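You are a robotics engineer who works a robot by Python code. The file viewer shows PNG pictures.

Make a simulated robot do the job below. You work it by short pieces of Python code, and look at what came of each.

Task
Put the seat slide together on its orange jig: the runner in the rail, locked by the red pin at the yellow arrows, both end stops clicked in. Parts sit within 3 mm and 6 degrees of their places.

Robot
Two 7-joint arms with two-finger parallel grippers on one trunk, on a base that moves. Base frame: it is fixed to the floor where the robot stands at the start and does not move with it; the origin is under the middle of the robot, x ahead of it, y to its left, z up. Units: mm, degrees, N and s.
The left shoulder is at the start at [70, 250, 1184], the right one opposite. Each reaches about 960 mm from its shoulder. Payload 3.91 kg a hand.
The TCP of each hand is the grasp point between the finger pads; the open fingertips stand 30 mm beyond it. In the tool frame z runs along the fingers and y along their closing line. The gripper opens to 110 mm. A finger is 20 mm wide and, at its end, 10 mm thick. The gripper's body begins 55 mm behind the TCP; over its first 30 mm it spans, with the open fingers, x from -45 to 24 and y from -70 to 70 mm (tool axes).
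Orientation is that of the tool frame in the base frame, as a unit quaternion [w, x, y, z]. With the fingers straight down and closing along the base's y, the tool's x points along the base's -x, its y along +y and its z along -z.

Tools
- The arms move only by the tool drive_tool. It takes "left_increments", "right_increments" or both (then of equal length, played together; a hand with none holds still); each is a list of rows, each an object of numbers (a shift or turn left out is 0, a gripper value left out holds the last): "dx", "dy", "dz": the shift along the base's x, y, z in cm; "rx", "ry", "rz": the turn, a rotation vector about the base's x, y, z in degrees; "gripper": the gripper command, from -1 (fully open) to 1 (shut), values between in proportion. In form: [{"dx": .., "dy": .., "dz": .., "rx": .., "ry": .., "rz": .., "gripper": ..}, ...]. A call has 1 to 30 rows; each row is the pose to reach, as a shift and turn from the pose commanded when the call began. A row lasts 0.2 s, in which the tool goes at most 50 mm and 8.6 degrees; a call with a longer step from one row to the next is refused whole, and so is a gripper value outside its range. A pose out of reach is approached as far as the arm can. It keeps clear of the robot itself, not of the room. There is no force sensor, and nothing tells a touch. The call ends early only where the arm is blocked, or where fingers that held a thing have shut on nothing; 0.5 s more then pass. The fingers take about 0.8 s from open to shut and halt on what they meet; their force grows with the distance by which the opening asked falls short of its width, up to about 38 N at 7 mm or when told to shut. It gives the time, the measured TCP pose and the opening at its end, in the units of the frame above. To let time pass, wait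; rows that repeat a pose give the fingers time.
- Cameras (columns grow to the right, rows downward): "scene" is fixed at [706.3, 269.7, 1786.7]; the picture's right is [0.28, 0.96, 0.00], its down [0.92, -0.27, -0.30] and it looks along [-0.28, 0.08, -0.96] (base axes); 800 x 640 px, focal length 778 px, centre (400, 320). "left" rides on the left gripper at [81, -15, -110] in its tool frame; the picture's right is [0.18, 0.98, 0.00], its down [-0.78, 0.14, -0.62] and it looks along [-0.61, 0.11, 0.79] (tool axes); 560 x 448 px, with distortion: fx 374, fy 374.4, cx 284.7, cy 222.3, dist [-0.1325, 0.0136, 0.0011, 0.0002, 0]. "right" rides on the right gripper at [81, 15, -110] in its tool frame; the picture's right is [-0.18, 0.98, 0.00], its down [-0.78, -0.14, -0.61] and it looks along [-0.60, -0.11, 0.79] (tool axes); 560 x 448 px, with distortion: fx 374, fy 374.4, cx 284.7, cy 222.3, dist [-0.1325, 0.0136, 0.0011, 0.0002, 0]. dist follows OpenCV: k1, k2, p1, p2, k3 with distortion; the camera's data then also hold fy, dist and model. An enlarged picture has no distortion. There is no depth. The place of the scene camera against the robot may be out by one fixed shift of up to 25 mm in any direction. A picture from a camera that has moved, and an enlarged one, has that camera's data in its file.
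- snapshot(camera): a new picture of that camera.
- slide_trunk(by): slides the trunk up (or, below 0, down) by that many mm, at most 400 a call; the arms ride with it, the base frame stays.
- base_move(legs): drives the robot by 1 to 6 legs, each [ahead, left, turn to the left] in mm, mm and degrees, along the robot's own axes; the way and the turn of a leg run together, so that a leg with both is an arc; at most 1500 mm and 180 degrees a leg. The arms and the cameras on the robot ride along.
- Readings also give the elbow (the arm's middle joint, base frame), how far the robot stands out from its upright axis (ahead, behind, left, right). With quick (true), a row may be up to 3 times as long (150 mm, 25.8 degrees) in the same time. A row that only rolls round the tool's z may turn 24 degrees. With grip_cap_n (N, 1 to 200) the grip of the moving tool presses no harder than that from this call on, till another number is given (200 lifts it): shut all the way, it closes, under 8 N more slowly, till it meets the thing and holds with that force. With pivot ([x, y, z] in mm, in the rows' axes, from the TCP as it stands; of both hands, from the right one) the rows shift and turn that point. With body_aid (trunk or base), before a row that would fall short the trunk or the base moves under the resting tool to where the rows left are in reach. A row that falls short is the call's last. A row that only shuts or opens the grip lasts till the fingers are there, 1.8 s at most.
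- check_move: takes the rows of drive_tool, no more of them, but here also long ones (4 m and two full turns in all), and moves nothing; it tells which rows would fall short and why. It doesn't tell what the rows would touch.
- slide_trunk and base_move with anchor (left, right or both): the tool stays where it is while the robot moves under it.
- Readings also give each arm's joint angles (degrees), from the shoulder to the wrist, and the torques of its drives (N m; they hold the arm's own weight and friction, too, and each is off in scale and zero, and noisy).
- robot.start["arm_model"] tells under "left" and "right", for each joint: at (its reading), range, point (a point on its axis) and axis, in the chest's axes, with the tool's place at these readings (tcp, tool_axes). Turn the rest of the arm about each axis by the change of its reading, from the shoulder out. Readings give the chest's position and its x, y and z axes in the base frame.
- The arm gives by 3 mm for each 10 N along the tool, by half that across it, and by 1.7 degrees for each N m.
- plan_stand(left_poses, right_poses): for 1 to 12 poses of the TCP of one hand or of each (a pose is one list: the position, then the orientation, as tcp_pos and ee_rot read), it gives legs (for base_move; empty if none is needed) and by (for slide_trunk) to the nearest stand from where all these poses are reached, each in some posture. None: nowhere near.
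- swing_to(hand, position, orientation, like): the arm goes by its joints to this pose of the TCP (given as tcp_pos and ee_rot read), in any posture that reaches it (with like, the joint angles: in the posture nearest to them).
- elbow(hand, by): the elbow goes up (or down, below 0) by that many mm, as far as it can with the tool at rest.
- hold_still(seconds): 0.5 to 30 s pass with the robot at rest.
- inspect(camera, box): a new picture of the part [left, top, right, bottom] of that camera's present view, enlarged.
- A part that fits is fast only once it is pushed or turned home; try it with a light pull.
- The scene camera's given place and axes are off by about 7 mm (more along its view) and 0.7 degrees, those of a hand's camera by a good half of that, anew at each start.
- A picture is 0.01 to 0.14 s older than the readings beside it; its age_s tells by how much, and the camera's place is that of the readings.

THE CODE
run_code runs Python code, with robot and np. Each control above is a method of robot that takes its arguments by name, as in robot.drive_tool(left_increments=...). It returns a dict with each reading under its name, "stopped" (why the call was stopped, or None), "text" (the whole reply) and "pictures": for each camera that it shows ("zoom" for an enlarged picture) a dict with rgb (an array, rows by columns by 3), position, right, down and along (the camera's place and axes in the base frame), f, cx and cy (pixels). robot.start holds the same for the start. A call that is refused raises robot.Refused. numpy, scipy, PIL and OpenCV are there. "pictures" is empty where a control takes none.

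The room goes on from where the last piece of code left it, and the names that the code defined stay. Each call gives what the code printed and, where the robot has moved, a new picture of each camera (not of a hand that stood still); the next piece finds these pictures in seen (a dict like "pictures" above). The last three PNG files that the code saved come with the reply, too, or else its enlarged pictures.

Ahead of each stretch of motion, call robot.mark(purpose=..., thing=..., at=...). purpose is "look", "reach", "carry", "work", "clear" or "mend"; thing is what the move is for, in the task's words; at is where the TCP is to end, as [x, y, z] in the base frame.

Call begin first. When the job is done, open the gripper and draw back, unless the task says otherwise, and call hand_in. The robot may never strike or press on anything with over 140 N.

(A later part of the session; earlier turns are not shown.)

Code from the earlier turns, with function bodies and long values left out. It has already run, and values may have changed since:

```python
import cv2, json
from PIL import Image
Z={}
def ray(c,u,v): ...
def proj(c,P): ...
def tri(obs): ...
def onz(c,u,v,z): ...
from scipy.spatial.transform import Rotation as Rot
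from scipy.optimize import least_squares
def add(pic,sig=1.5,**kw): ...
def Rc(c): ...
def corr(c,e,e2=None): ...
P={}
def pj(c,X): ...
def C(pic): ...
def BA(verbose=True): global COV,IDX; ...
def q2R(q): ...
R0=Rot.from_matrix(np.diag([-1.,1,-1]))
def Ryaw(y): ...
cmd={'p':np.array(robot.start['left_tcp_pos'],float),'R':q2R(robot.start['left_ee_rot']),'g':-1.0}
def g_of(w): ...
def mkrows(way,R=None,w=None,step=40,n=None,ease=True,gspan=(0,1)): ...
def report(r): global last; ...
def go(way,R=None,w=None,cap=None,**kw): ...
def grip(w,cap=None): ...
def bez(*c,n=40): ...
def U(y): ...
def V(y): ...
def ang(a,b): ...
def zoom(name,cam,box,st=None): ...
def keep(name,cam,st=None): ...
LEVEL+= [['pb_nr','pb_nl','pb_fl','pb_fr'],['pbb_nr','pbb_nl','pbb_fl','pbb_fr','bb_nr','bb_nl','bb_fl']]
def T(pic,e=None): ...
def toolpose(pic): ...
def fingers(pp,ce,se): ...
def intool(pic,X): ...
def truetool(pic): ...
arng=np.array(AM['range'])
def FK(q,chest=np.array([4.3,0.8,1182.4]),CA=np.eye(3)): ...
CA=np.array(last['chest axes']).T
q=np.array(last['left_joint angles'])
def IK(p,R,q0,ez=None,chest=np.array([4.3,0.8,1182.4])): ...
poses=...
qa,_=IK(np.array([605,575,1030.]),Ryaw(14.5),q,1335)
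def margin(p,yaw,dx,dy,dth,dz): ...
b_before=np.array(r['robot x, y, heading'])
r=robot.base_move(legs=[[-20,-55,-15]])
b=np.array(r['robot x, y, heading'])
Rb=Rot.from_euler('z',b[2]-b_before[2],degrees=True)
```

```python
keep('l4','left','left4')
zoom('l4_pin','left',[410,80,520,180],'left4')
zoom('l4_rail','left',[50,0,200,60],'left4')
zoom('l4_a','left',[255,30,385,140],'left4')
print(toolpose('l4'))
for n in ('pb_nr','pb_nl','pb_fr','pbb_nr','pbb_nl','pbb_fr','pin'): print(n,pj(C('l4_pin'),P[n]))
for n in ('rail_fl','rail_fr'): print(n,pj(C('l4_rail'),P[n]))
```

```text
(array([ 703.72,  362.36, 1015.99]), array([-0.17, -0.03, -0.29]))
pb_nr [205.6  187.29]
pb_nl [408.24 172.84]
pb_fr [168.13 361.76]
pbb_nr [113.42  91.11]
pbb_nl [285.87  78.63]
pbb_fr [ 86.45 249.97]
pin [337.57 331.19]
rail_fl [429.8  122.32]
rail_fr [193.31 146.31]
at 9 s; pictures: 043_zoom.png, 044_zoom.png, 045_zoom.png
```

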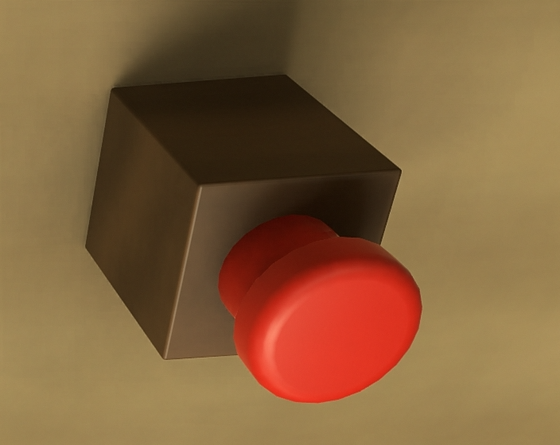

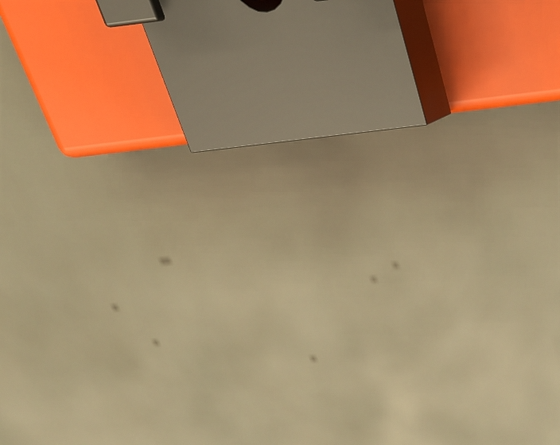

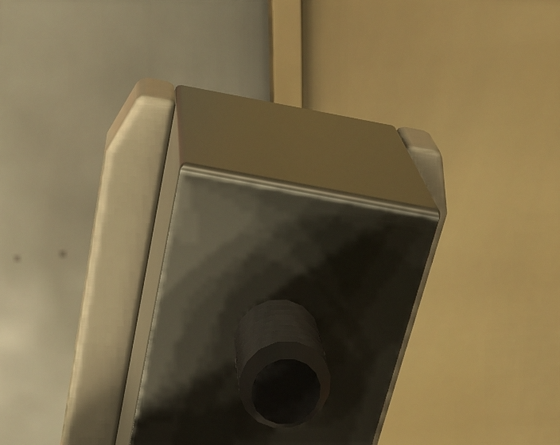

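```python
add('l4_pin',pb_nr=(200,184.5),pb_nl=(402,169.5),pb_fr=(164,360),pbb_nr=(111,88),pbb_nl=(285,74.5),pbb_fr=(85,248))
add('l4_pin',sig=2.5,pin=(339,329))
add('l4_rail',sig=1,rail_fl=(426,124.5),rail_fr=(190.5,152.5),lip_fr_out=(106,26.5),lip_fr_in=(157,21))
BA(('h','pin','s','lip_f','rail_f'))
# runner in the tool frame
def fitrun(obs):
    M={'nr':[59.65,-11.7,0],'nl':[59.65,11.7,0],'hole':[0,0,0],'s0':[46.1,0,-12.27]}
    def f(x):
        R=Rot.from_rotvec(np.radians(x[3:]));r=[(pj(T(p),R.apply(M[n])+x[:3])-[u,v])/1.2 for p,n,u,v in obs]
        return np.concatenate(r+[x[3:]/[.2,.3,.3]])
    s=least_squares(f,[-12,0,15,0,0,0]);return s.x,s.cost
RT,c=fitrun([('l4_a','nr',180,166),('l4_a','nl',440,214),('l3_b','hole',246.3,327),('l4_a','s0',286,392)]);print('runner in tool',RT,c)
ya=ang('h0','h4');print(ya,truetool('l4'))
tp,te=truetool('l4')
cmd['p']=tp+[0,0,0.3];cmd['R']=Rot.from_euler('xyz',te,degrees=True)*R0
lipend=(P['lip_fl_in']+P['lip_fr_in'])/2
tg=lipend+(RT[0]+59.65+4.5)*U(ya); tg[2]=955
way=bez(tg+[2,25,55],tg+[0,0,30],tg)
rows,_,_=mkrows(way,Ryaw(ya),step=30)
ck=robot.check_move(left_increments=rows)['text'];print(ck)
if ck.startswith('every'):
    robot.mark(purpose='carry',thing='runner',at=[tg[0],tg[1],934.])
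    r=go(way,Ryaw(ya),step=30)
```

```text
cost 23.614914956534477 141
scene [ 2.99 -5.49 -3.03  0.42  0.08  0.54] [2.65 3.53 1.17 0.22 0.16 0.1 ]
left [-5.39  1.51 -3.21  0.03 -0.43  0.12] [0.37 0.34 0.36 0.12 0.12 0.09]
right [-0.81  1.91  1.12 -0.22 -0.09  0.08] [1.57 1.83 1.71 0.24 0.21 0.22]
left0 [-0.13  0.15 -0.13 -0.01 -0.04 -0.04]
left1 [ 0.12 -0.46  0.03  0.09  0.04 -0.02]
left2 [-0.09  0.2   0.08 -0.03 -0.02 -0.01]
left4 [ 0.16  0.01  0.01 -0.01 -0.01  0.15]
right0 [-0.03  0.06  0.02 -0.02 -0.01  0.01]
h0 [428.44 188.8  889.15] [0.69 0.75 0.95]
h1 [498.05 207.79 889.15] [0.63 0.66 0.95]
h2 [536.75 218.4  889.15] [0.65 0.66 0.95]
h3 [575.46 228.96 889.15] [0.65 0.64 0.95]
h4 [645.16 248.06 889.15] [0.67 0.61 0.95]
lip_fl_in [645.47 261.58 901.21] [0.65 0.6  0.89]
lip_fl_out [643.34 269.65 901.21] [0.64 0.59 0.89]
lip_fr_in [652.29 236.67 901.21] [0.63 0.59 0.89]
lip_fr_out [654.4  228.5  901.22] [0.64 0.61 0.89]
pin [702.09 475.86 932.18] [0.54 0.46 0.7 ]
rail_fl [661.56 274.95 889.14] [0.62 0.52 0.95]
rail_fr [672.79 233.42 889.15] [0.68 0.61 0.95]
sA [610.99 429.05 912.48] [0.47 0.41 0.65]
sB [599.88 472.76 912.5 ] [0.43 0.38 0.64]
runner in tool [-12.17   0.08  13.85   0.01   0.06  -0.06] 0.12370386351006046
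15.291128229272925 (array([ 703.75,  362.51, 1016.02]), array([-0.09, -0.02, -0.42]))
every row is in reach
t 10.4 stopped None cmd [699.02 262.83 955.  ] tcp [698.9 261.9 953.8] err [-0.12 -0.93 -1.2 ] rot [-0.1   0.13 15.51] w 23.2
   q [-52.2 134.2  20.   84.4 125.3 -56.4  41.6] tq [22.52  9.43  8.25 -6.   -0.12 -0.04  0.07] chest [-21.8, -49.8, 1182.2] base [-34.0, -50.2, -14.5]
at 10 s; pictures: scene, left
```

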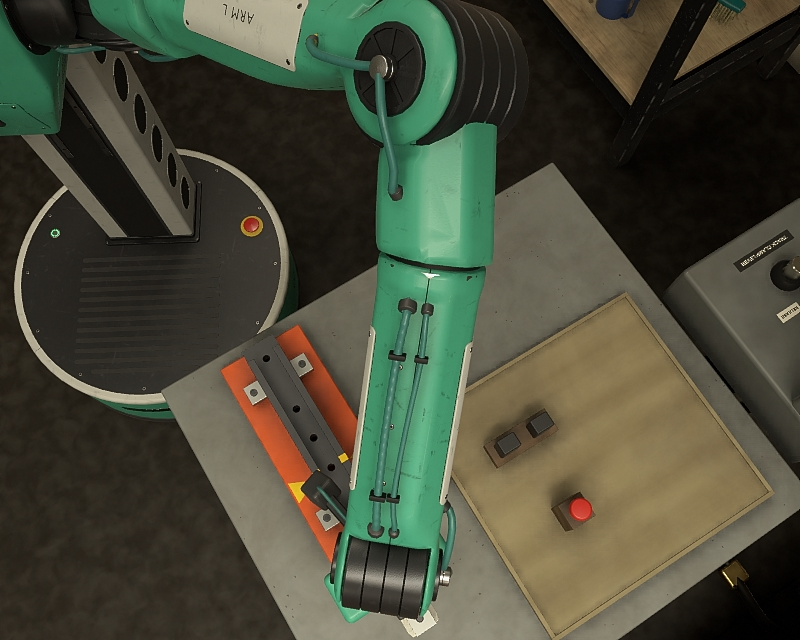

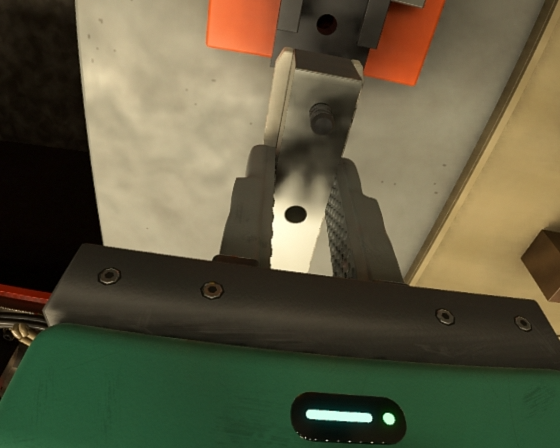

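```python
keep('l5','left','left5')
zoom('l5_a','left',[260,0,400,100],'left5')
zoom('l5_b','left',[190,0,450,110],'left5')
def bright(pic,g=0.6,s=1.6,marks=None,name=None):
    im=(255*(Z[pic]['rgb']/255.)**g).astype(np.uint8); im=cv2.resize(im,None,fx=s,fy=s,interpolation=cv2.INTER_CUBIC)
    if marks is not None:
        for u,v in marks: cv2.drawMarker(im,(int(round((u+.5)*s-.5)),int(round((v+.5)*s-.5))),(0,255,0),cv2.MARKER_CROSS,8,1)
    Image.fromarray(im).save((name or pic)+'.png')
ns=('h4','lip_fl_in','lip_fl_out','lip_fr_in','lip_fr_out','rail_fr','rail_fl')
for n in ns: print(n,pj(C('l5_a'),P[n]))
bright('l5_a',s=2);bright('l5_b',s=2)
print(toolpose('l5'))
```

```text
h4 [249.74 129.79]
lip_fl_in [366.18 213.37]
lip_fl_out [439.73 228.86]
lip_fr_in [132.25 166.6 ]
lip_fr_out [ 54.28 149.78]
rail_fr [ 31.9 303.6]
rail_fl [374.65 369.24]
(array([698.67, 262.43, 953.63]), array([-0.16, -0.05, 15.43]))
at 10 s; pictures: l5_a.png, l5_b.png
```

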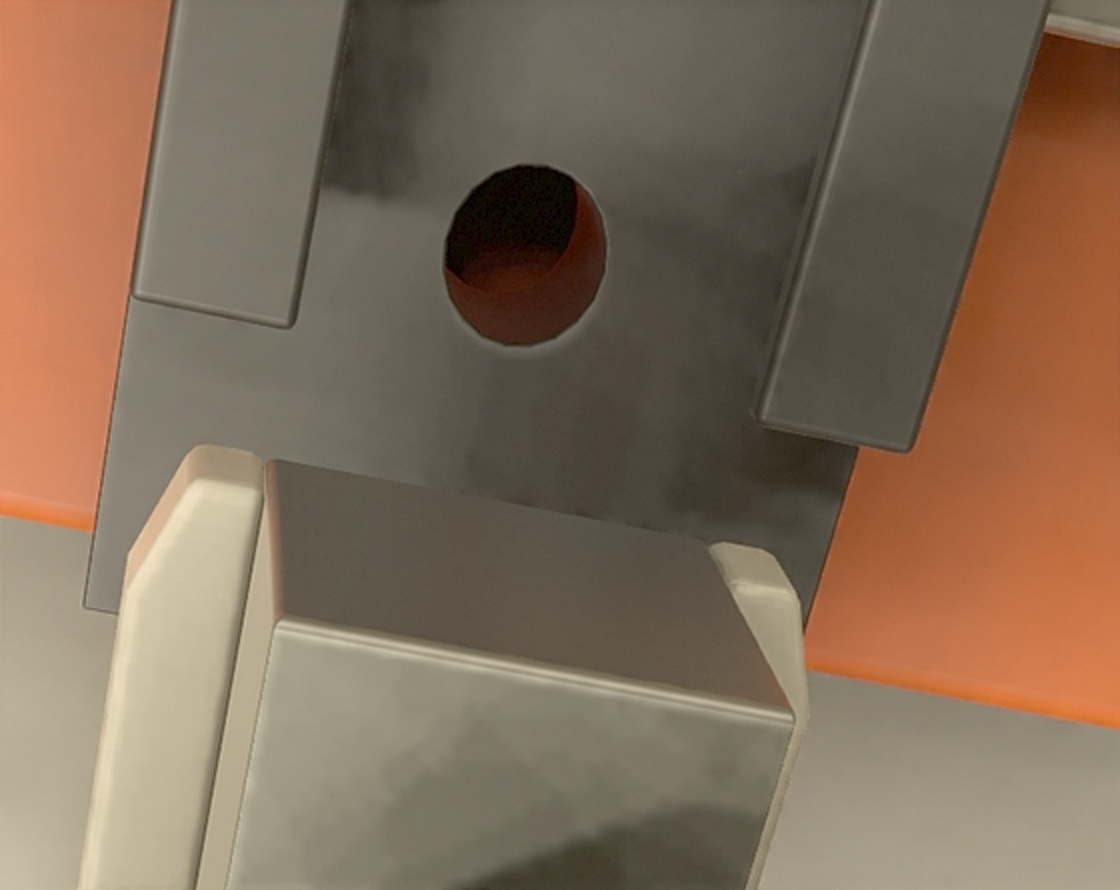

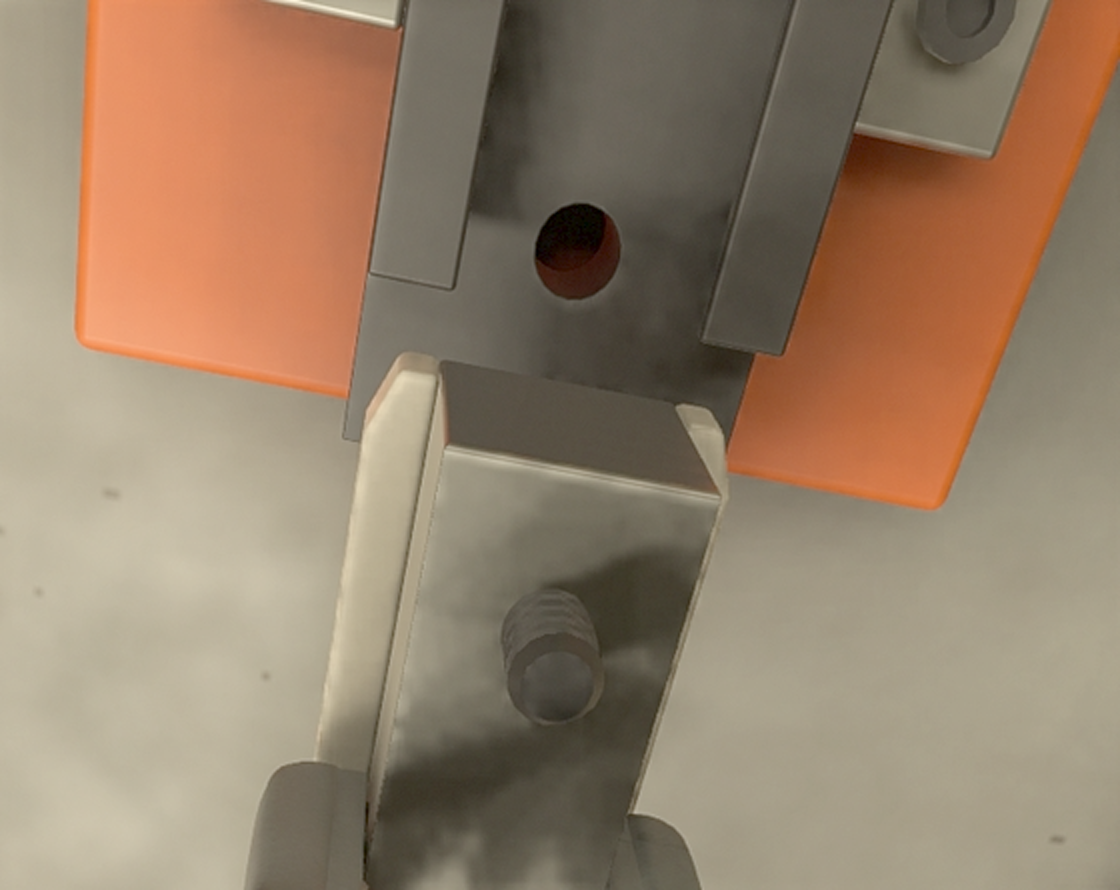

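```python
def add2(pic,s=2,sig=1.2,**kw): add(pic,sig=sig,**{k:((u+.5)/s-.5,(v+.5)/s-.5) for k,(u,v) in kw.items()})
add2('l5_a',h4=(525.5,255.5),lip_fr_out=(131,296),lip_fr_in=(294,329),lip_fl_in=(755,423),lip_fl_out=(913,454),rail_fr=(83,607))
BA(('h','pin','s','lip_f','rail_f'))
for n in ns+('h3','h0'): print(n,intool('l5',P[n]))
print(truetool('l5'))
t=T('l5_a');zl=intool('l5',P['lip_fl_in'])[2]
for u,v in ((171,0),(131,296),(350,0),(294,329),(868,0),(755,423),(1051,10),(913,454)): print(onz(t,u/2-.25,v/2-.25,zl))
zf=intool('l5',P['h4'])[2];print('hole d',np.linalg.norm(onz(t,443.5/2,258/2,zf)-onz(t,607.5/2,252/2,zf)))
```

```text
cost 27.438208036473593 153
scene [ 4.54 -5.73 -1.91  0.43  0.02  0.61] [2.44 3.46 0.96 0.22 0.15 0.09]
left [-5.35  1.58 -3.23  0.06 -0.45  0.13] [0.36 0.34 0.36 0.12 0.12 0.08]
right [-0.26  1.87  0.87 -0.19 -0.05  0.14] [1.52 1.81 1.69 0.24 0.2  0.22]
left0 [-0.12  0.19  0.01 -0.04 -0.02 -0.05]
left1 [ 0.18 -0.47  0.01  0.09  0.03 -0.  ]
left2 [-0.03  0.22 -0.03 -0.03 -0.02 -0.  ]
left4 [ 0.34 -0.08 -0.21  0.02  0.02  0.17]
left5 [-0.34 -0.01  0.18 -0.01 -0.05 -0.02]
right0 [-0.01  0.06  0.02 -0.02 -0.01  0.01]
h0 [428.18 189.63 890.02] [0.57 0.59 0.82]
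h1 [497.69 208.53 890.02] [0.5  0.5  0.82]
h2 [536.34 219.1  890.02] [0.52 0.51 0.82]
h3 [575.   229.61 890.02] [0.52 0.5  0.82]
h4 [644.56 248.66 890.02] [0.46 0.41 0.82]
lip_fl_in [644.97 261.95 902.08] [0.44 0.4  0.76]
lip_fl_out [642.64 270.39 902.09] [0.44 0.41 0.76]
lip_fr_in [651.64 237.37 902.1 ] [0.46 0.4  0.76]
lip_fr_out [653.85 229.06 902.07] [0.46 0.41 0.76]
pin [701.63 475.97 932.5 ] [0.48 0.42 0.68]
rail_fl [660.98 275.42 890.02] [0.46 0.39 0.81]
rail_fr [672.24 233.95 890.03] [0.5  0.43 0.81]
sA [610.63 429.3  912.96] [0.4  0.36 0.6 ]
sB [599.57 472.94 912.97] [0.38 0.35 0.59]
h4 [56.1   1.79 63.4 ]
lip_fl_in [52.16 14.44 51.3 ]
lip_fl_out [52.16 23.2  51.26]
lip_fr_in [ 52.26 -11.02  51.38]
lip_fr_out [ 52.33 -19.62  51.43]
rail_fr [ 33.32 -19.75  63.5 ]
rail_fl [33.16 23.22 63.35]
h3 [128.22   1.91  63.31]
h0 [280.39   2.4   63.13]
(array([698.98, 262.06, 953.49]), array([-0.22, -0.07, 15.42]))
[ 65.67 -19.79  51.3 ]
[ 52.35 -19.66  51.3 ]
[ 67.21 -11.04  51.3 ]
[ 52.31 -10.93  51.3 ]
[71.67 14.27 51.3 ]
[52.16 14.4  51.3 ]
[72.84 23.35 51.3 ]
[52.16 23.27 51.3 ]
hole d 9.152709108151425
at 10 s; pictures: none, as the robot has not moved
```

```python
ya=ang('h0','h4');print(ya)
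tg=cmd['p']+1.5*V(ya)-2*U(ya)+[0,0,-19.2]
Rn=Rot.from_euler('xyz',[0.15,0.05,-0.12],degrees=True)*cmd['R']
robot.mark(purpose='carry',thing='runner',at=tg.tolist())
r=go([tg],Rn,n=4)
keep('l6','left','left6') if False else None
zoom('l6_a','left',[260,0,400,100],'left6')
for n in ns: print(n,pj(C('l6_a'),P[n])*2)
bright('l6_a',s=2)
print(toolpose('l6_a'))
```

```text
15.260240688260195
t 11.8 stopped None cmd [696.69 263.75 935.8 ] tcp [697.9 264.6 935.3] err [ 1.21  0.85 -0.5 ] rot [ 0.23 -0.03 15.4 ] w 23.2
   q [-53.7 134.9  18.7  84.6 125.5 -54.   41.5] tq [23.21  8.32  7.94 -5.59 -0.16  0.02  0.12] chest [-21.7, -49.8, 1182.5] base [-34.0, -50.3, -14.5]
h4 [496.28 357.9 ]
lip_fl_in [747.42 544.07]
lip_fl_out [916.76 576.32]
lip_fr_in [242.53 445.91]
lip_fr_out [ 67.57 410.8 ]
rail_fr [ 23.14 729.3 ]
rail_fl [765.07 864.07]
(array([696.11, 263.28, 936.54]), array([ 0.23, -0.05, 15.37]))
at 12 s; pictures: scene, left, l6_a.png
```

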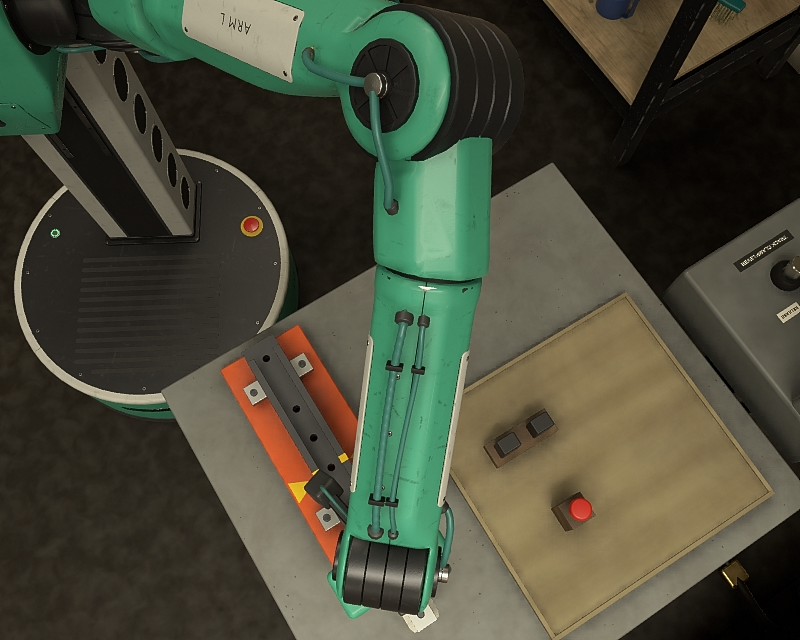

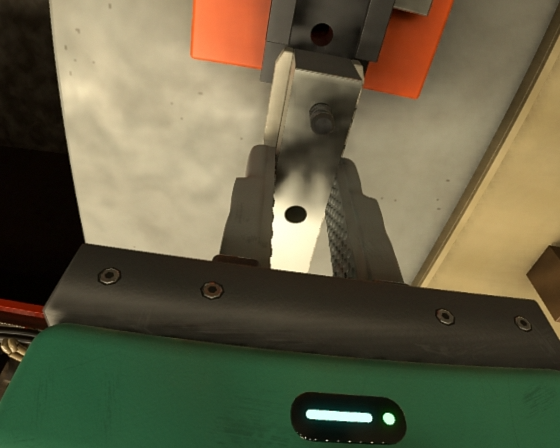

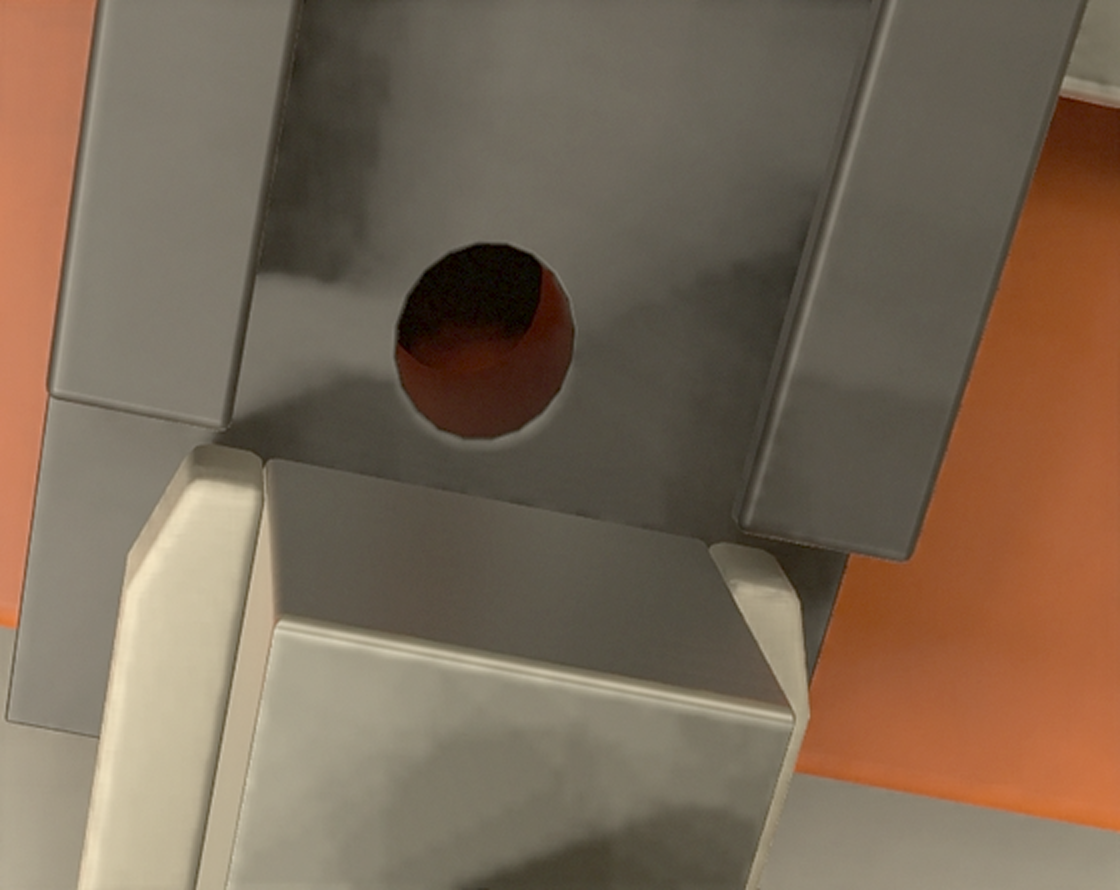

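```python
add2('l6_a',h4=(485,341),lip_fr_out=(46,395),lip_fr_in=(228,431),lip_fl_in=(738,529),lip_fl_out=(911,562),rail_fr=(6,720))
BA(('h3','h4'))
for n in ns+('h3','h0'): print(n,intool('l6_a',P[n]))
print(truetool('l6_a'))
t=T('l6_a')
for z in (43,44,45): print(z,onz(t,264/2,459/2,z),onz(t,708/2,541/2,z))
```

```text
cost 32.66911678251425 165
scene [ 4.41 -6.25 -2.27  0.4   0.01  0.64] [2.4  3.46 0.9  0.22 0.15 0.08]
left [-5.19  1.63 -3.23  0.07 -0.5   0.13] [0.36 0.34 0.36 0.12 0.11 0.08]
right [-0.44  1.83  0.6  -0.18 -0.07  0.15] [1.51 1.8  1.69 0.23 0.2  0.22]
left0 [-0.07  0.19 -0.07 -0.03 -0.01 -0.05]
left1 [ 0.11 -0.5   0.02  0.1   0.02  0.  ]
left2 [-0.14  0.15 -0.01 -0.02 -0.03 -0.01]
left4 [ 0.24 -0.03 -0.37  0.02 -0.01  0.15]
left5 [-0.56  0.   -0.18  0.02 -0.06 -0.05]
left6 [ 0.34  0.04  0.73 -0.04  0.03  0.04]
right0 [-0.01  0.06  0.01 -0.02 -0.01  0.02]
h3 [574.85 229.3  890.13] [0.48 0.45 0.79]
h4 [644.39 248.31 890.13] [0.39 0.35 0.79]
h4 [54.38 -1.49 45.84]
lip_fl_in [50.41 11.31 33.88]
lip_fl_out [50.42 20.13 33.91]
lip_fr_in [ 50.46 -14.2   33.72]
lip_fr_out [ 50.52 -22.91  33.72]
rail_fr [ 31.47 -23.1   45.75]
rail_fl [31.37 19.94 45.98]
h3 [126.47  -1.41  45.73]
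h0 [278.68  -1.    45.52]
(array([696.43, 263.91, 936.05]), array([ 0.29, -0.08, 15.36]))
43 [ 47.55 -11.71  43.  ] [47.69 11.94 43.  ]
44 [ 47.34 -11.65  44.  ] [47.48 12.15 44.  ]
45 [ 47.13 -11.6   45.  ] [47.27 12.35 45.  ]
at 12 s; pictures: none, as the robot has not moved
```

```python
tg=cmd['p']-1.3*V(ya)-1.2*U(ya)+[0,0,-2.0]
Rn=Rot.from_euler('xyz',[-0.15,0.0,0],degrees=True)*cmd['R']
robot.mark(purpose='carry',thing='runner',at=tg.tolist())
r=go([tg],Rn,n=2)
zoom('l7_a','left',[260,0,400,100],'left7')
bright('l7_a',s=2)
print(toolpose('l7_a'))
```

```text
t 12.6 stopped None cmd [695.88 262.18 933.8 ] tcp [695.7 263.3 934.5] err [-0.18  1.12  0.7 ] rot [ 0.23 -0.03 15.4 ] w 23.2
   q [-53.7 134.9  18.6  84.8 125.4 -53.8  41.8] tq [23.27  8.55  7.72 -5.5  -0.22  0.12  0.21] chest [-21.7, -49.8, 1182.5] base [-34.0, -50.3, -14.5]
(array([695.02, 262.39, 935.08]), array([ 0.2 ,  0.05, 15.38]))
at 13 s; pictures: scene, l7_a.png
```

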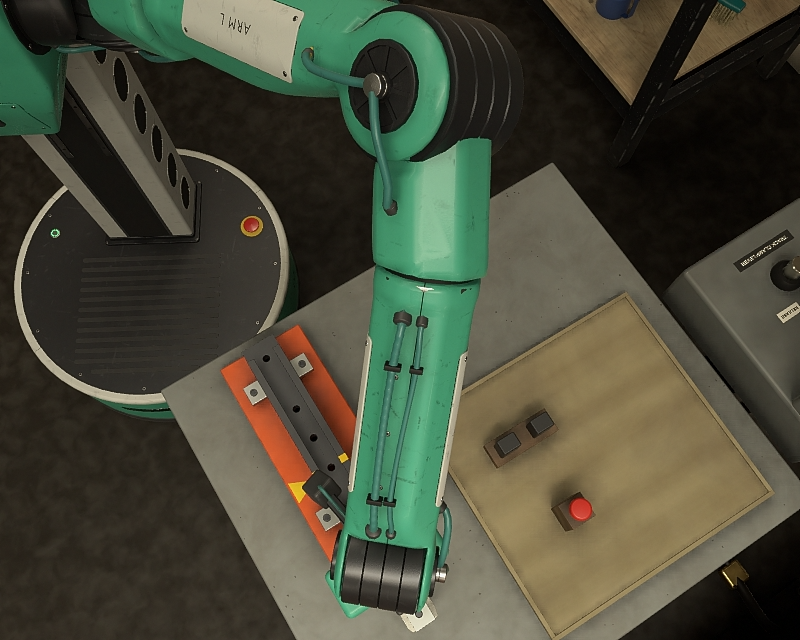

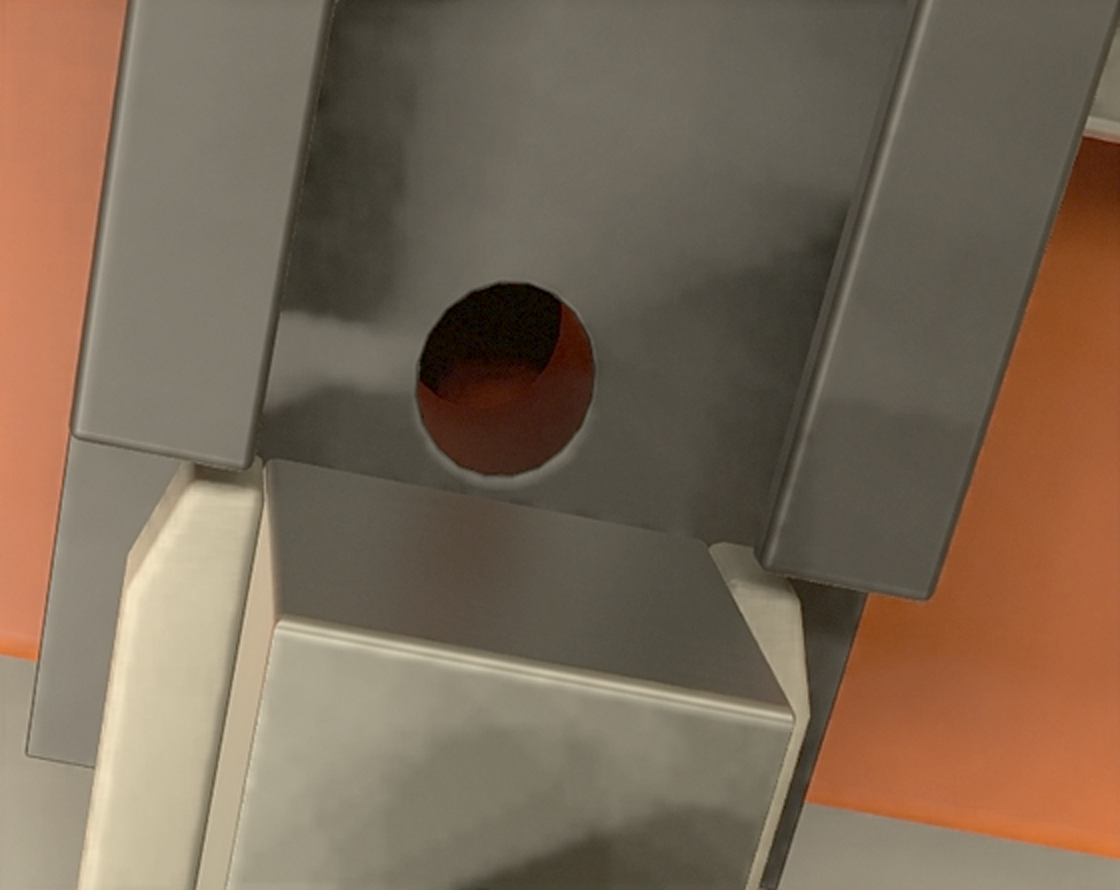

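```python
add2('l7_a',h4=(505,379),lip_fr_out=(69,436),lip_fr_in=(250,472),lip_fl_in=(761,570),lip_fl_out=(933,602),rail_fr=(25,755))
BA(('h3','h4'))
for n in ns+('h3','h0'): print(n,intool('l7_a',P[n]))
print(truetool('l7_a'))
```

```text
cost 34.38833842502817 177
scene [ 4.64 -6.48 -2.11  0.4   0.    0.67] [2.37 3.47 0.86 0.22 0.15 0.08]
left [-5.15  1.66 -3.24  0.08 -0.52  0.13] [0.36 0.34 0.36 0.12 0.11 0.08]
right [-0.38  1.78  0.47 -0.17 -0.07  0.16] [1.51 1.79 1.68 0.23 0.2  0.22]
left0 [-0.05  0.2  -0.07 -0.04  0.   -0.05]
left1 [ 0.11 -0.52  0.02  0.1   0.02  0.  ]
left2 [-0.15  0.13 -0.03 -0.02 -0.04 -0.01]
left4 [ 0.24 -0.05 -0.46  0.03 -0.01  0.15]
left5 [-0.49  0.01 -0.36  0.03 -0.05 -0.05]
left6 [ 0.4   0.06  0.48 -0.03  0.04  0.04]
left7 [-0.1   0.01  0.41 -0.03 -0.02  0.  ]
right0 [-0.01  0.05  0.01 -0.02 -0.01  0.02]
h3 [574.68 229.35 890.3 ] [0.45 0.42 0.77]
h4 [644.19 248.32 890.3 ] [0.35 0.3  0.77]
h4 [53.07 -0.17 44.52]
lip_fl_in [49.09 12.65 32.51]
lip_fl_out [49.1  21.47 32.53]
lip_fr_in [ 49.15 -12.88  32.4 ]
lip_fr_out [ 49.21 -21.62  32.41]
rail_fr [ 30.14 -21.8   44.43]
rail_fl [30.02 21.25 44.59]
h3 [125.12  -0.03  44.55]
h0 [277.29   0.48  44.6 ]
(array([695.37, 262.4 , 934.8 ]), array([ 0.19,  0.02, 15.37]))
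at 13 s; pictures: none, as the robot has not moved
```

```python
goal=P['h3']+RT[0]*U(ya); goal[2]=933.7
robot.mark(purpose='work',thing='runner',at=goal.tolist())
tg=cmd['p']-14*U(ya)+[0,0,-0.2]
r=go([tg],n=3)
zoom('l8_a','left',[260,0,400,100],'left8')
bright('l8_a',s=2)
print(toolpose('l8_a'))
```

```text
t 13.5 stopped None cmd [682.37 258.5  933.6 ] tcp [682.  259.3 934.2] err [-0.37  0.8   0.6 ] rot [ 0.11 -0.02 15.4 ] w 23.2
   q [-52.1 134.5  17.6  87.9 124.3 -52.8  43.7] tq [21.09  8.31  6.38 -4.46 -0.34 -0.08  0.19] chest [-22.0, -49.9, 1182.5] base [-34.0, -50.3, -14.5]
(array([682.08, 259.14, 934.5 ]), array([ 0.1 ,  0.09, 15.43]))
at 14 s; pictures: scene, left, l8_a.png
```

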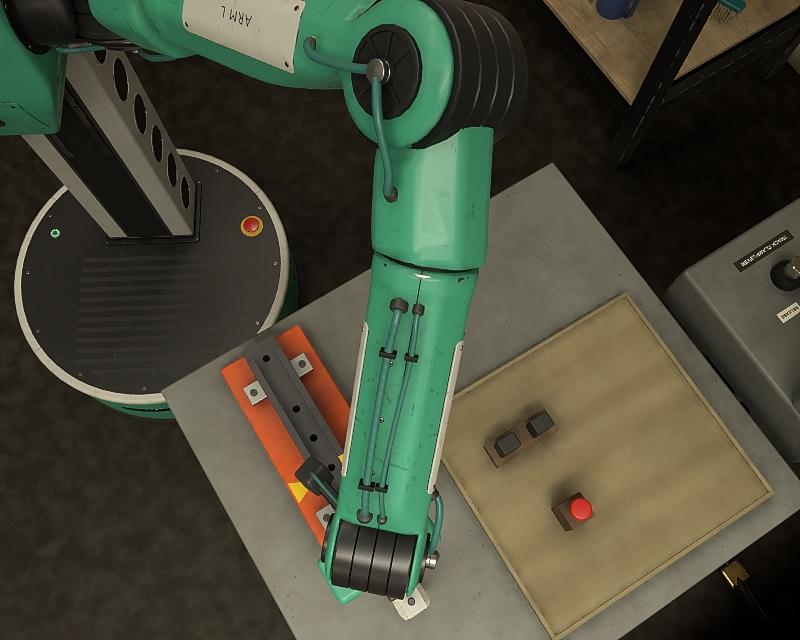

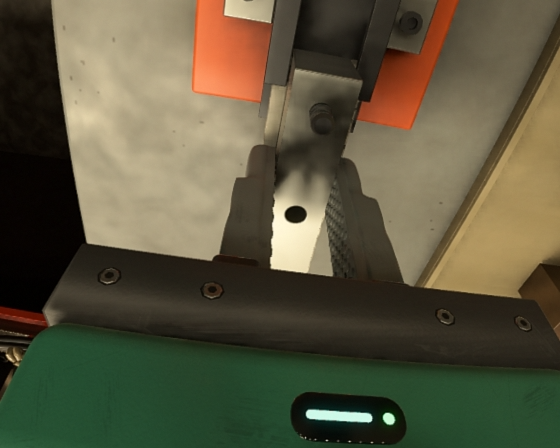

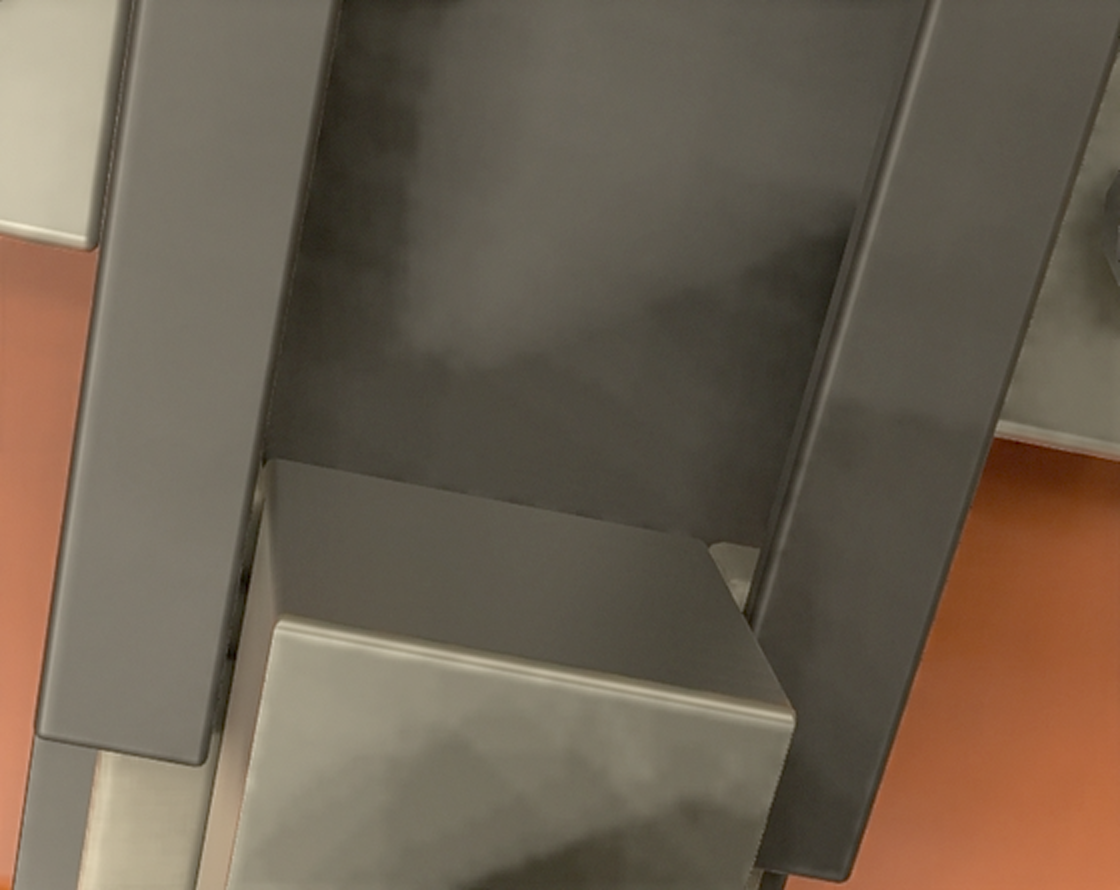

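```python
goal=P['h3']+(RT[0]+0.4)*U(ya); goal[2]=933.8
rows,_,_=mkrows([goal],step=20);print(robot.check_move(left_increments=rows)['text'])
robot.mark(purpose='work',thing='runner',at=goal.tolist())
r=go([goal],step=20)
zoom('l9_a','left',[260,0,400,100],'left9')
zoom('l9_b','left',[150,60,470,290],'left9')
zoom('l9_c','left',[225,125,385,245],'left9')
bright('l9_a',s=2,marks=[pj(C('l9_a'),P['h1'])]);bright('l9_b',s=2,marks=[pj(C('l9_b'),P[n]) for n in ('yel_l','yel_r','arr_l','bolt_fl')]);bright('l9_c',s=2,g=0.45)
print(toolpose('l9_a'))
```

```text
every row is in reach
t 15.7 stopped None cmd [563.32 226.25 933.8 ] tcp [564.4 226.5 933.7] err [ 1.08  0.25 -0.1 ] rot [-0.11  0.02 15.29] w 23.2
   q [-39.6 131.3   9.5 112.5 111.3 -46.4  62.4] tq [15.73  9.94  4.66 -2.26 -0.31 -0.66  0.24] chest [-21.2, -51.6, 1182.8] base [-34.0, -50.3, -14.5]
(array([563.47, 227.77, 933.91]), array([-0.18, -0.11, 15.3 ]))
at 16 s; pictures: scene, left, l9_a.png, l9_b.png, l9_c.png
```

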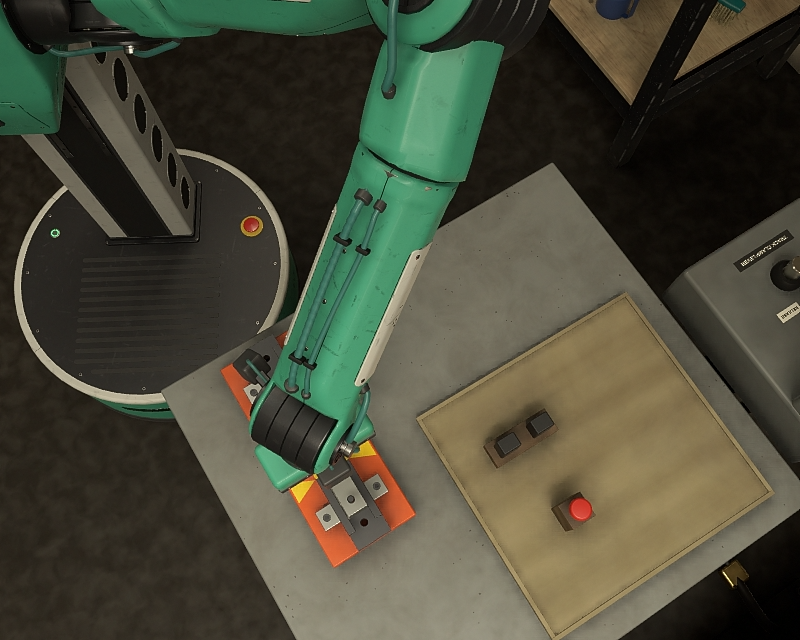

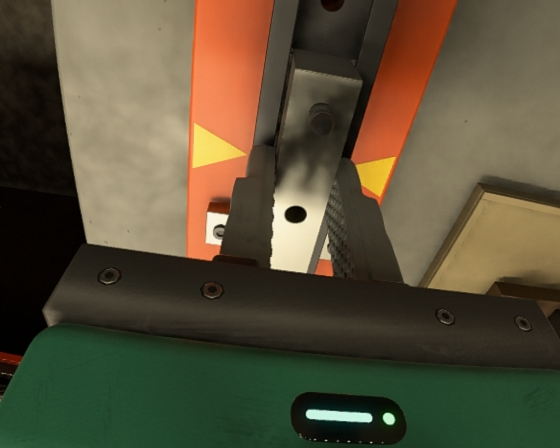

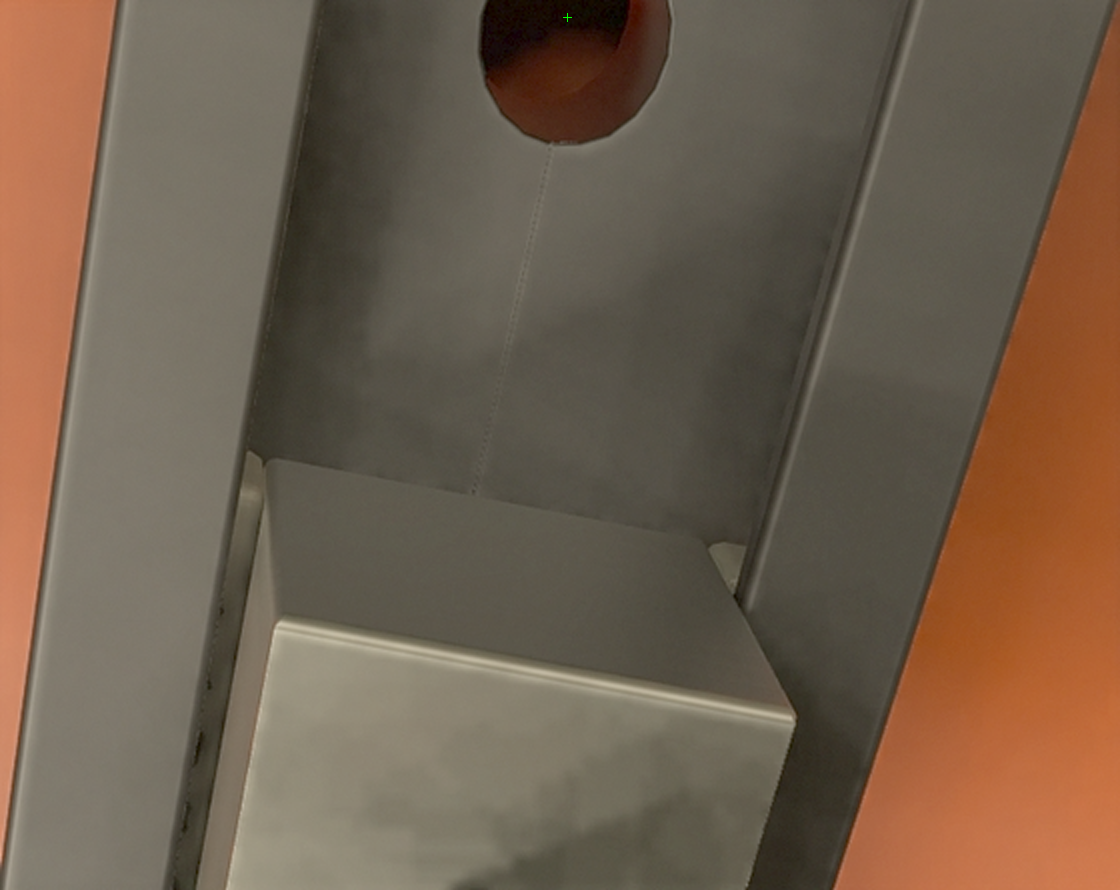

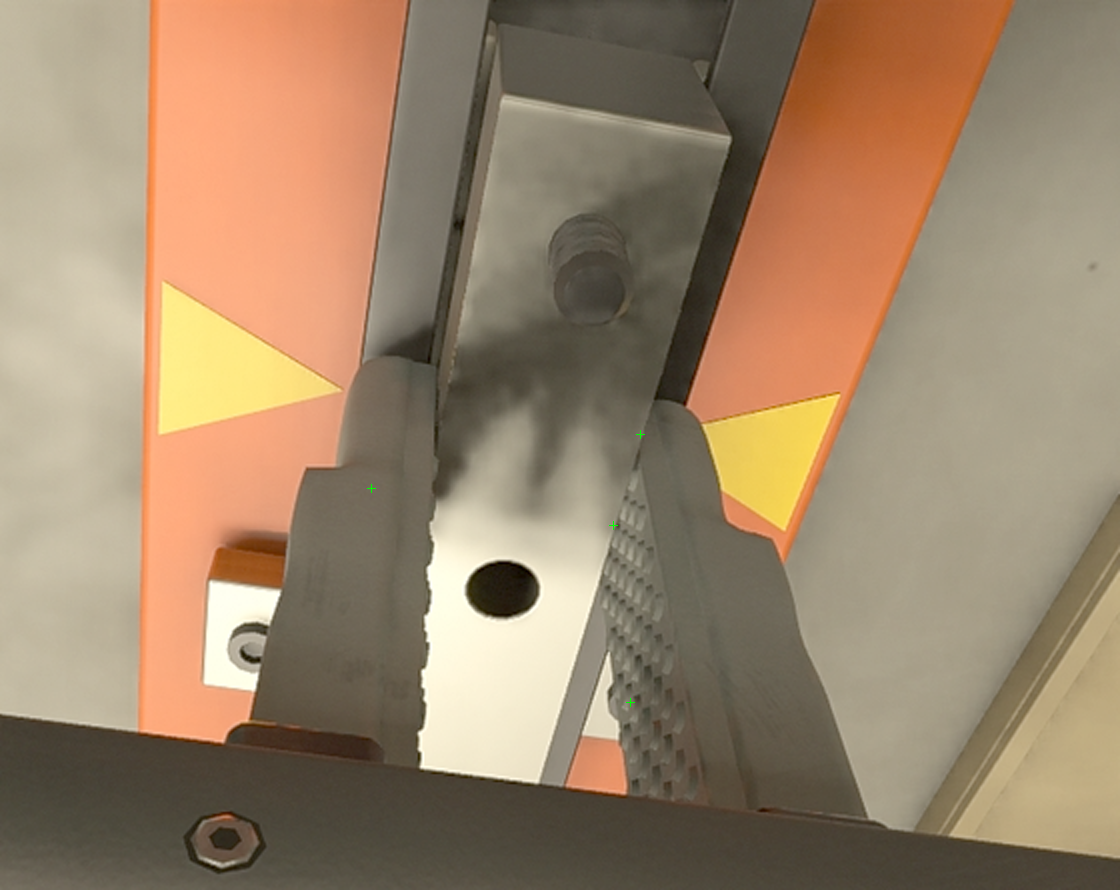

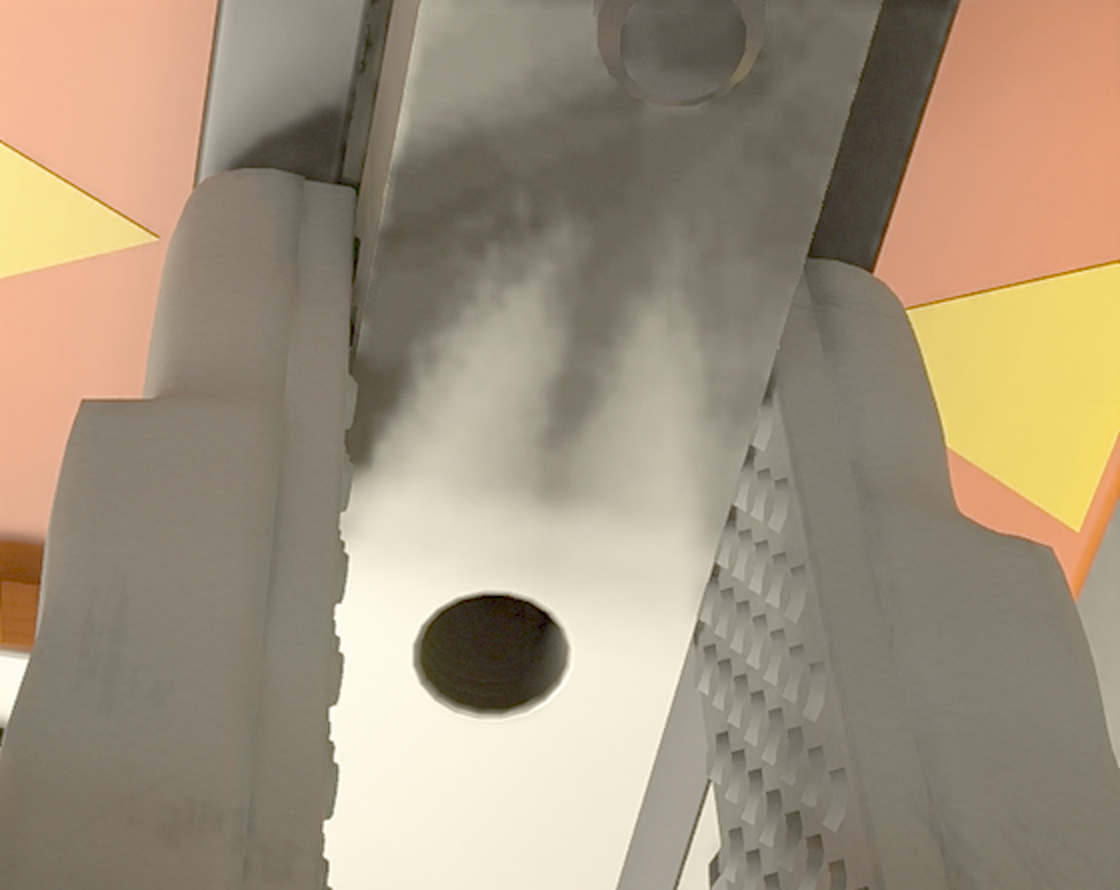

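```python
def circ(pts):
    pts=np.array(pts)[:,:2];A=np.c_[2*pts,np.ones(len(pts))];s=np.linalg.lstsq(A,(pts**2).sum(1),rcond=None)[0];return s[:2],np.sqrt(s[2]+s[:2]@s[:2])
t=T('l9_a')
cc,rad=circ([onz(t,u/2-.25,v/2-.25,44.3) for u,v in ((484,3),(478,45),(484,85),(500,114),(527,137),(562,145.5),(600,139),(635,116),(660,82),(671,42),(670,3))]);print(cc,rad)
uv=pj(t,np.r_[cc,44.3]);add('l9_a',sig=1.2,h1=tuple(uv))
add2('l9_b',sig=0.8,arr_r=(343,390),arr_rn=(162.5,281),arr_rf=(159,434.5),arr_ln=(840,393),arr_lf=(785,531))
add('s_mid',arr_r=(336.5,494.5),arr_rn=(173,515),arr_rf=(241,636),arr_ln=(646,220),arr_lf=(716.5,336.5))
LEVEL.append(['arr_r','arr_l','arr_rn','arr_rf','arr_ln','arr_lf'])
BA(('h','arr','r_','pin','s'))
for n in ('h1','h2','h3','h4','arr_r','arr_l','yel_l','yel_r'): print(n,intool('l9_a',P[n]))
print(truetool('l9_a'))
print('runner len',np.linalg.norm(P['r_nl']-P['r_fl']),'hole->nose',(P['r_hole']-(P['r_nl']+P['r_nr'])/2)@U(14.37))
RT,c=fitrun([('l4_a','nr',180,166),('l4_a','nl',440,214),('l9_c','hole',246,327),('l4_a','s0',286,392)]);print('runner in tool',RT,c)
zoom('s9','scene',[295,465,425,569])
```

```text
[68.26 -0.51] 4.632782931326372
cost 36.293198594209855 190
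scene [ 3.97 -5.62 -1.77  0.45  0.05  0.64] [2.29 3.38 0.82 0.21 0.14 0.07]
left [-5.19  1.65 -3.23  0.08 -0.51  0.15] [0.33 0.34 0.36 0.11 0.11 0.07]
right [-0.2   1.83  0.68 -0.17 -0.06  0.16] [1.5  1.79 1.67 0.23 0.2  0.22]
left0 [-0.09  0.21  0.04 -0.05  0.01 -0.06]
left1 [ 0.12 -0.48  0.01  0.09  0.02 -0.  ]
left2 [-0.11  0.19 -0.04 -0.02 -0.03 -0.01]
left4 [ 0.29 -0.05 -0.39  0.03  0.01  0.14]
left5 [-0.41  0.06 -0.32  0.02 -0.04 -0.04]
left6 [ 0.49  0.11  0.53 -0.04  0.05  0.04]
left7 [-0.02  0.06  0.45 -0.04 -0.01  0.01]
left9 [-0.22 -0.25 -0.23  0.06 -0.06  0.02]
right0 [-0.01  0.06  0.01 -0.02 -0.01  0.02]
arr_l [568.44 252.76 874.37] [0.42 0.38 0.65]
arr_lf [573.75 283.18 874.37] [0.39 0.36 0.65]
arr_ln [548.53 276.41 874.36] [0.37 0.37 0.65]
arr_r [581.17 206.36 874.37] [0.41 0.35 0.66]
arr_rf [601.11 182.63 874.37] [0.44 0.37 0.66]
arr_rn [575.92 175.89 874.38] [0.42 0.37 0.66]
h0 [427.99 189.69 890.27] [0.47 0.46 0.7 ]
h1 [497.53 208.55 890.27] [0.35 0.33 0.7 ]
h2 [536.12 219.06 890.27] [0.42 0.4  0.7 ]
h3 [574.77 229.54 890.26] [0.42 0.39 0.7 ]
h4 [644.22 248.48 890.26] [0.32 0.28 0.7 ]
pin [701.55 475.75 932.56] [0.44 0.4  0.67]
r_fg_nr [556.83 562.88 874.74] [0.46 0.45 0.83]
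r_fl [666.67 615.32 896.9 ] [0.48 0.44 0.58]
r_fr [672.3  592.64 896.91] [0.47 0.41 0.58]
r_hole [611.7  589.2  896.92] [0.4  0.37 0.58]
r_nl [551.04 585.91 896.91] [0.35 0.36 0.58]
r_nr [556.84 563.28 896.91] [0.34 0.33 0.58]
r_s0 [567.04 577.92 909.13] [0.37 0.36 0.63]
r_s1 [656.14 600.57 909.13] [0.47 0.41 0.63]
sA [610.53 429.17 913.01] [0.36 0.32 0.57]
sB [599.5  472.8  913.03] [0.35 0.32 0.57]
h1 [68.34 -0.6  43.51]
h2 [28.34 -0.6  43.56]
h3 [-11.7   -0.65  43.6 ]
h4 [-83.69  -0.63  43.68]
arr_r [-11.76 -24.63  59.59]
arr_l [-11.68  23.48  59.4 ]
yel_l [-11.68  16.44  31.5 ]
yel_r [-11.65 -17.72  31.64]
(array([563.22, 227.24, 933.85]), array([-0.22, -0.06, 15.24]))
runner len 119.30586811057083 hole->nose 59.57228033263074
runner in tool [-12.16   0.07  13.82   0.02   0.08   0.02] 0.1699402166451433
at 16 s; pictures: 066_zoom.png
```

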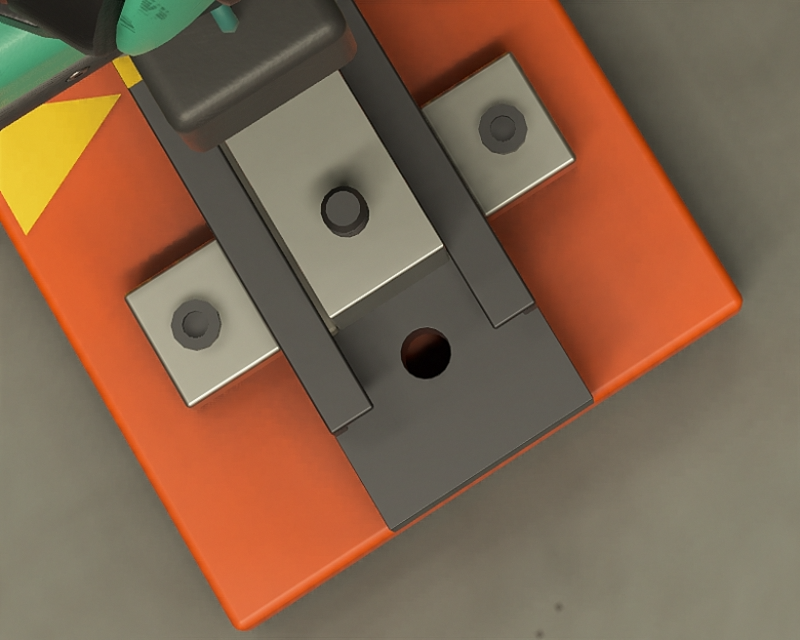

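```python
def railxy(X): d=np.array(X)-P['h3']; return np.array([d@U(ya),d@V(ya),d[2]])
ya=ang('h0','h4')
for u,v in ((331,319),(443,247)): print(railxy(onz(C('s9'),u,v,920.2)))
print(railxy(onz(C('s9'),343,207.5,932.4)))
tg=cmd['p']-0.5*U(ya)-0.6*V(ya)
robot.mark(purpose='work',thing='runner',at=tg.tolist())
r=go([tg],n=1)
zoom('l10_a','left',[260,0,400,100],'left10');bright('l10_a',s=2)
zoom('s10','scene',[295,465,425,569]);bright('s10',s=1,g=1)
```

```text
[ 60.31 -10.78  29.94]
[60.28 12.4  29.94]
[46.24  1.08 42.14]
t 16.1 stopped None cmd [563.   225.54 933.8 ] tcp [562.9 227.6 934.5] err [-0.1   2.06  0.7 ] rot [ 0.    0.   15.29] w 23.2
   q [-39.5 131.4   9.5 112.7 111.2 -46.3  62.6] tq [15.2   9.04  6.02 -2.54 -0.07 -0.66  0.04] chest [-21.2, -51.5, 1182.7] base [-34.0, -50.3, -14.5]
at 16 s; pictures: scene, l10_a.png, s10.png
```

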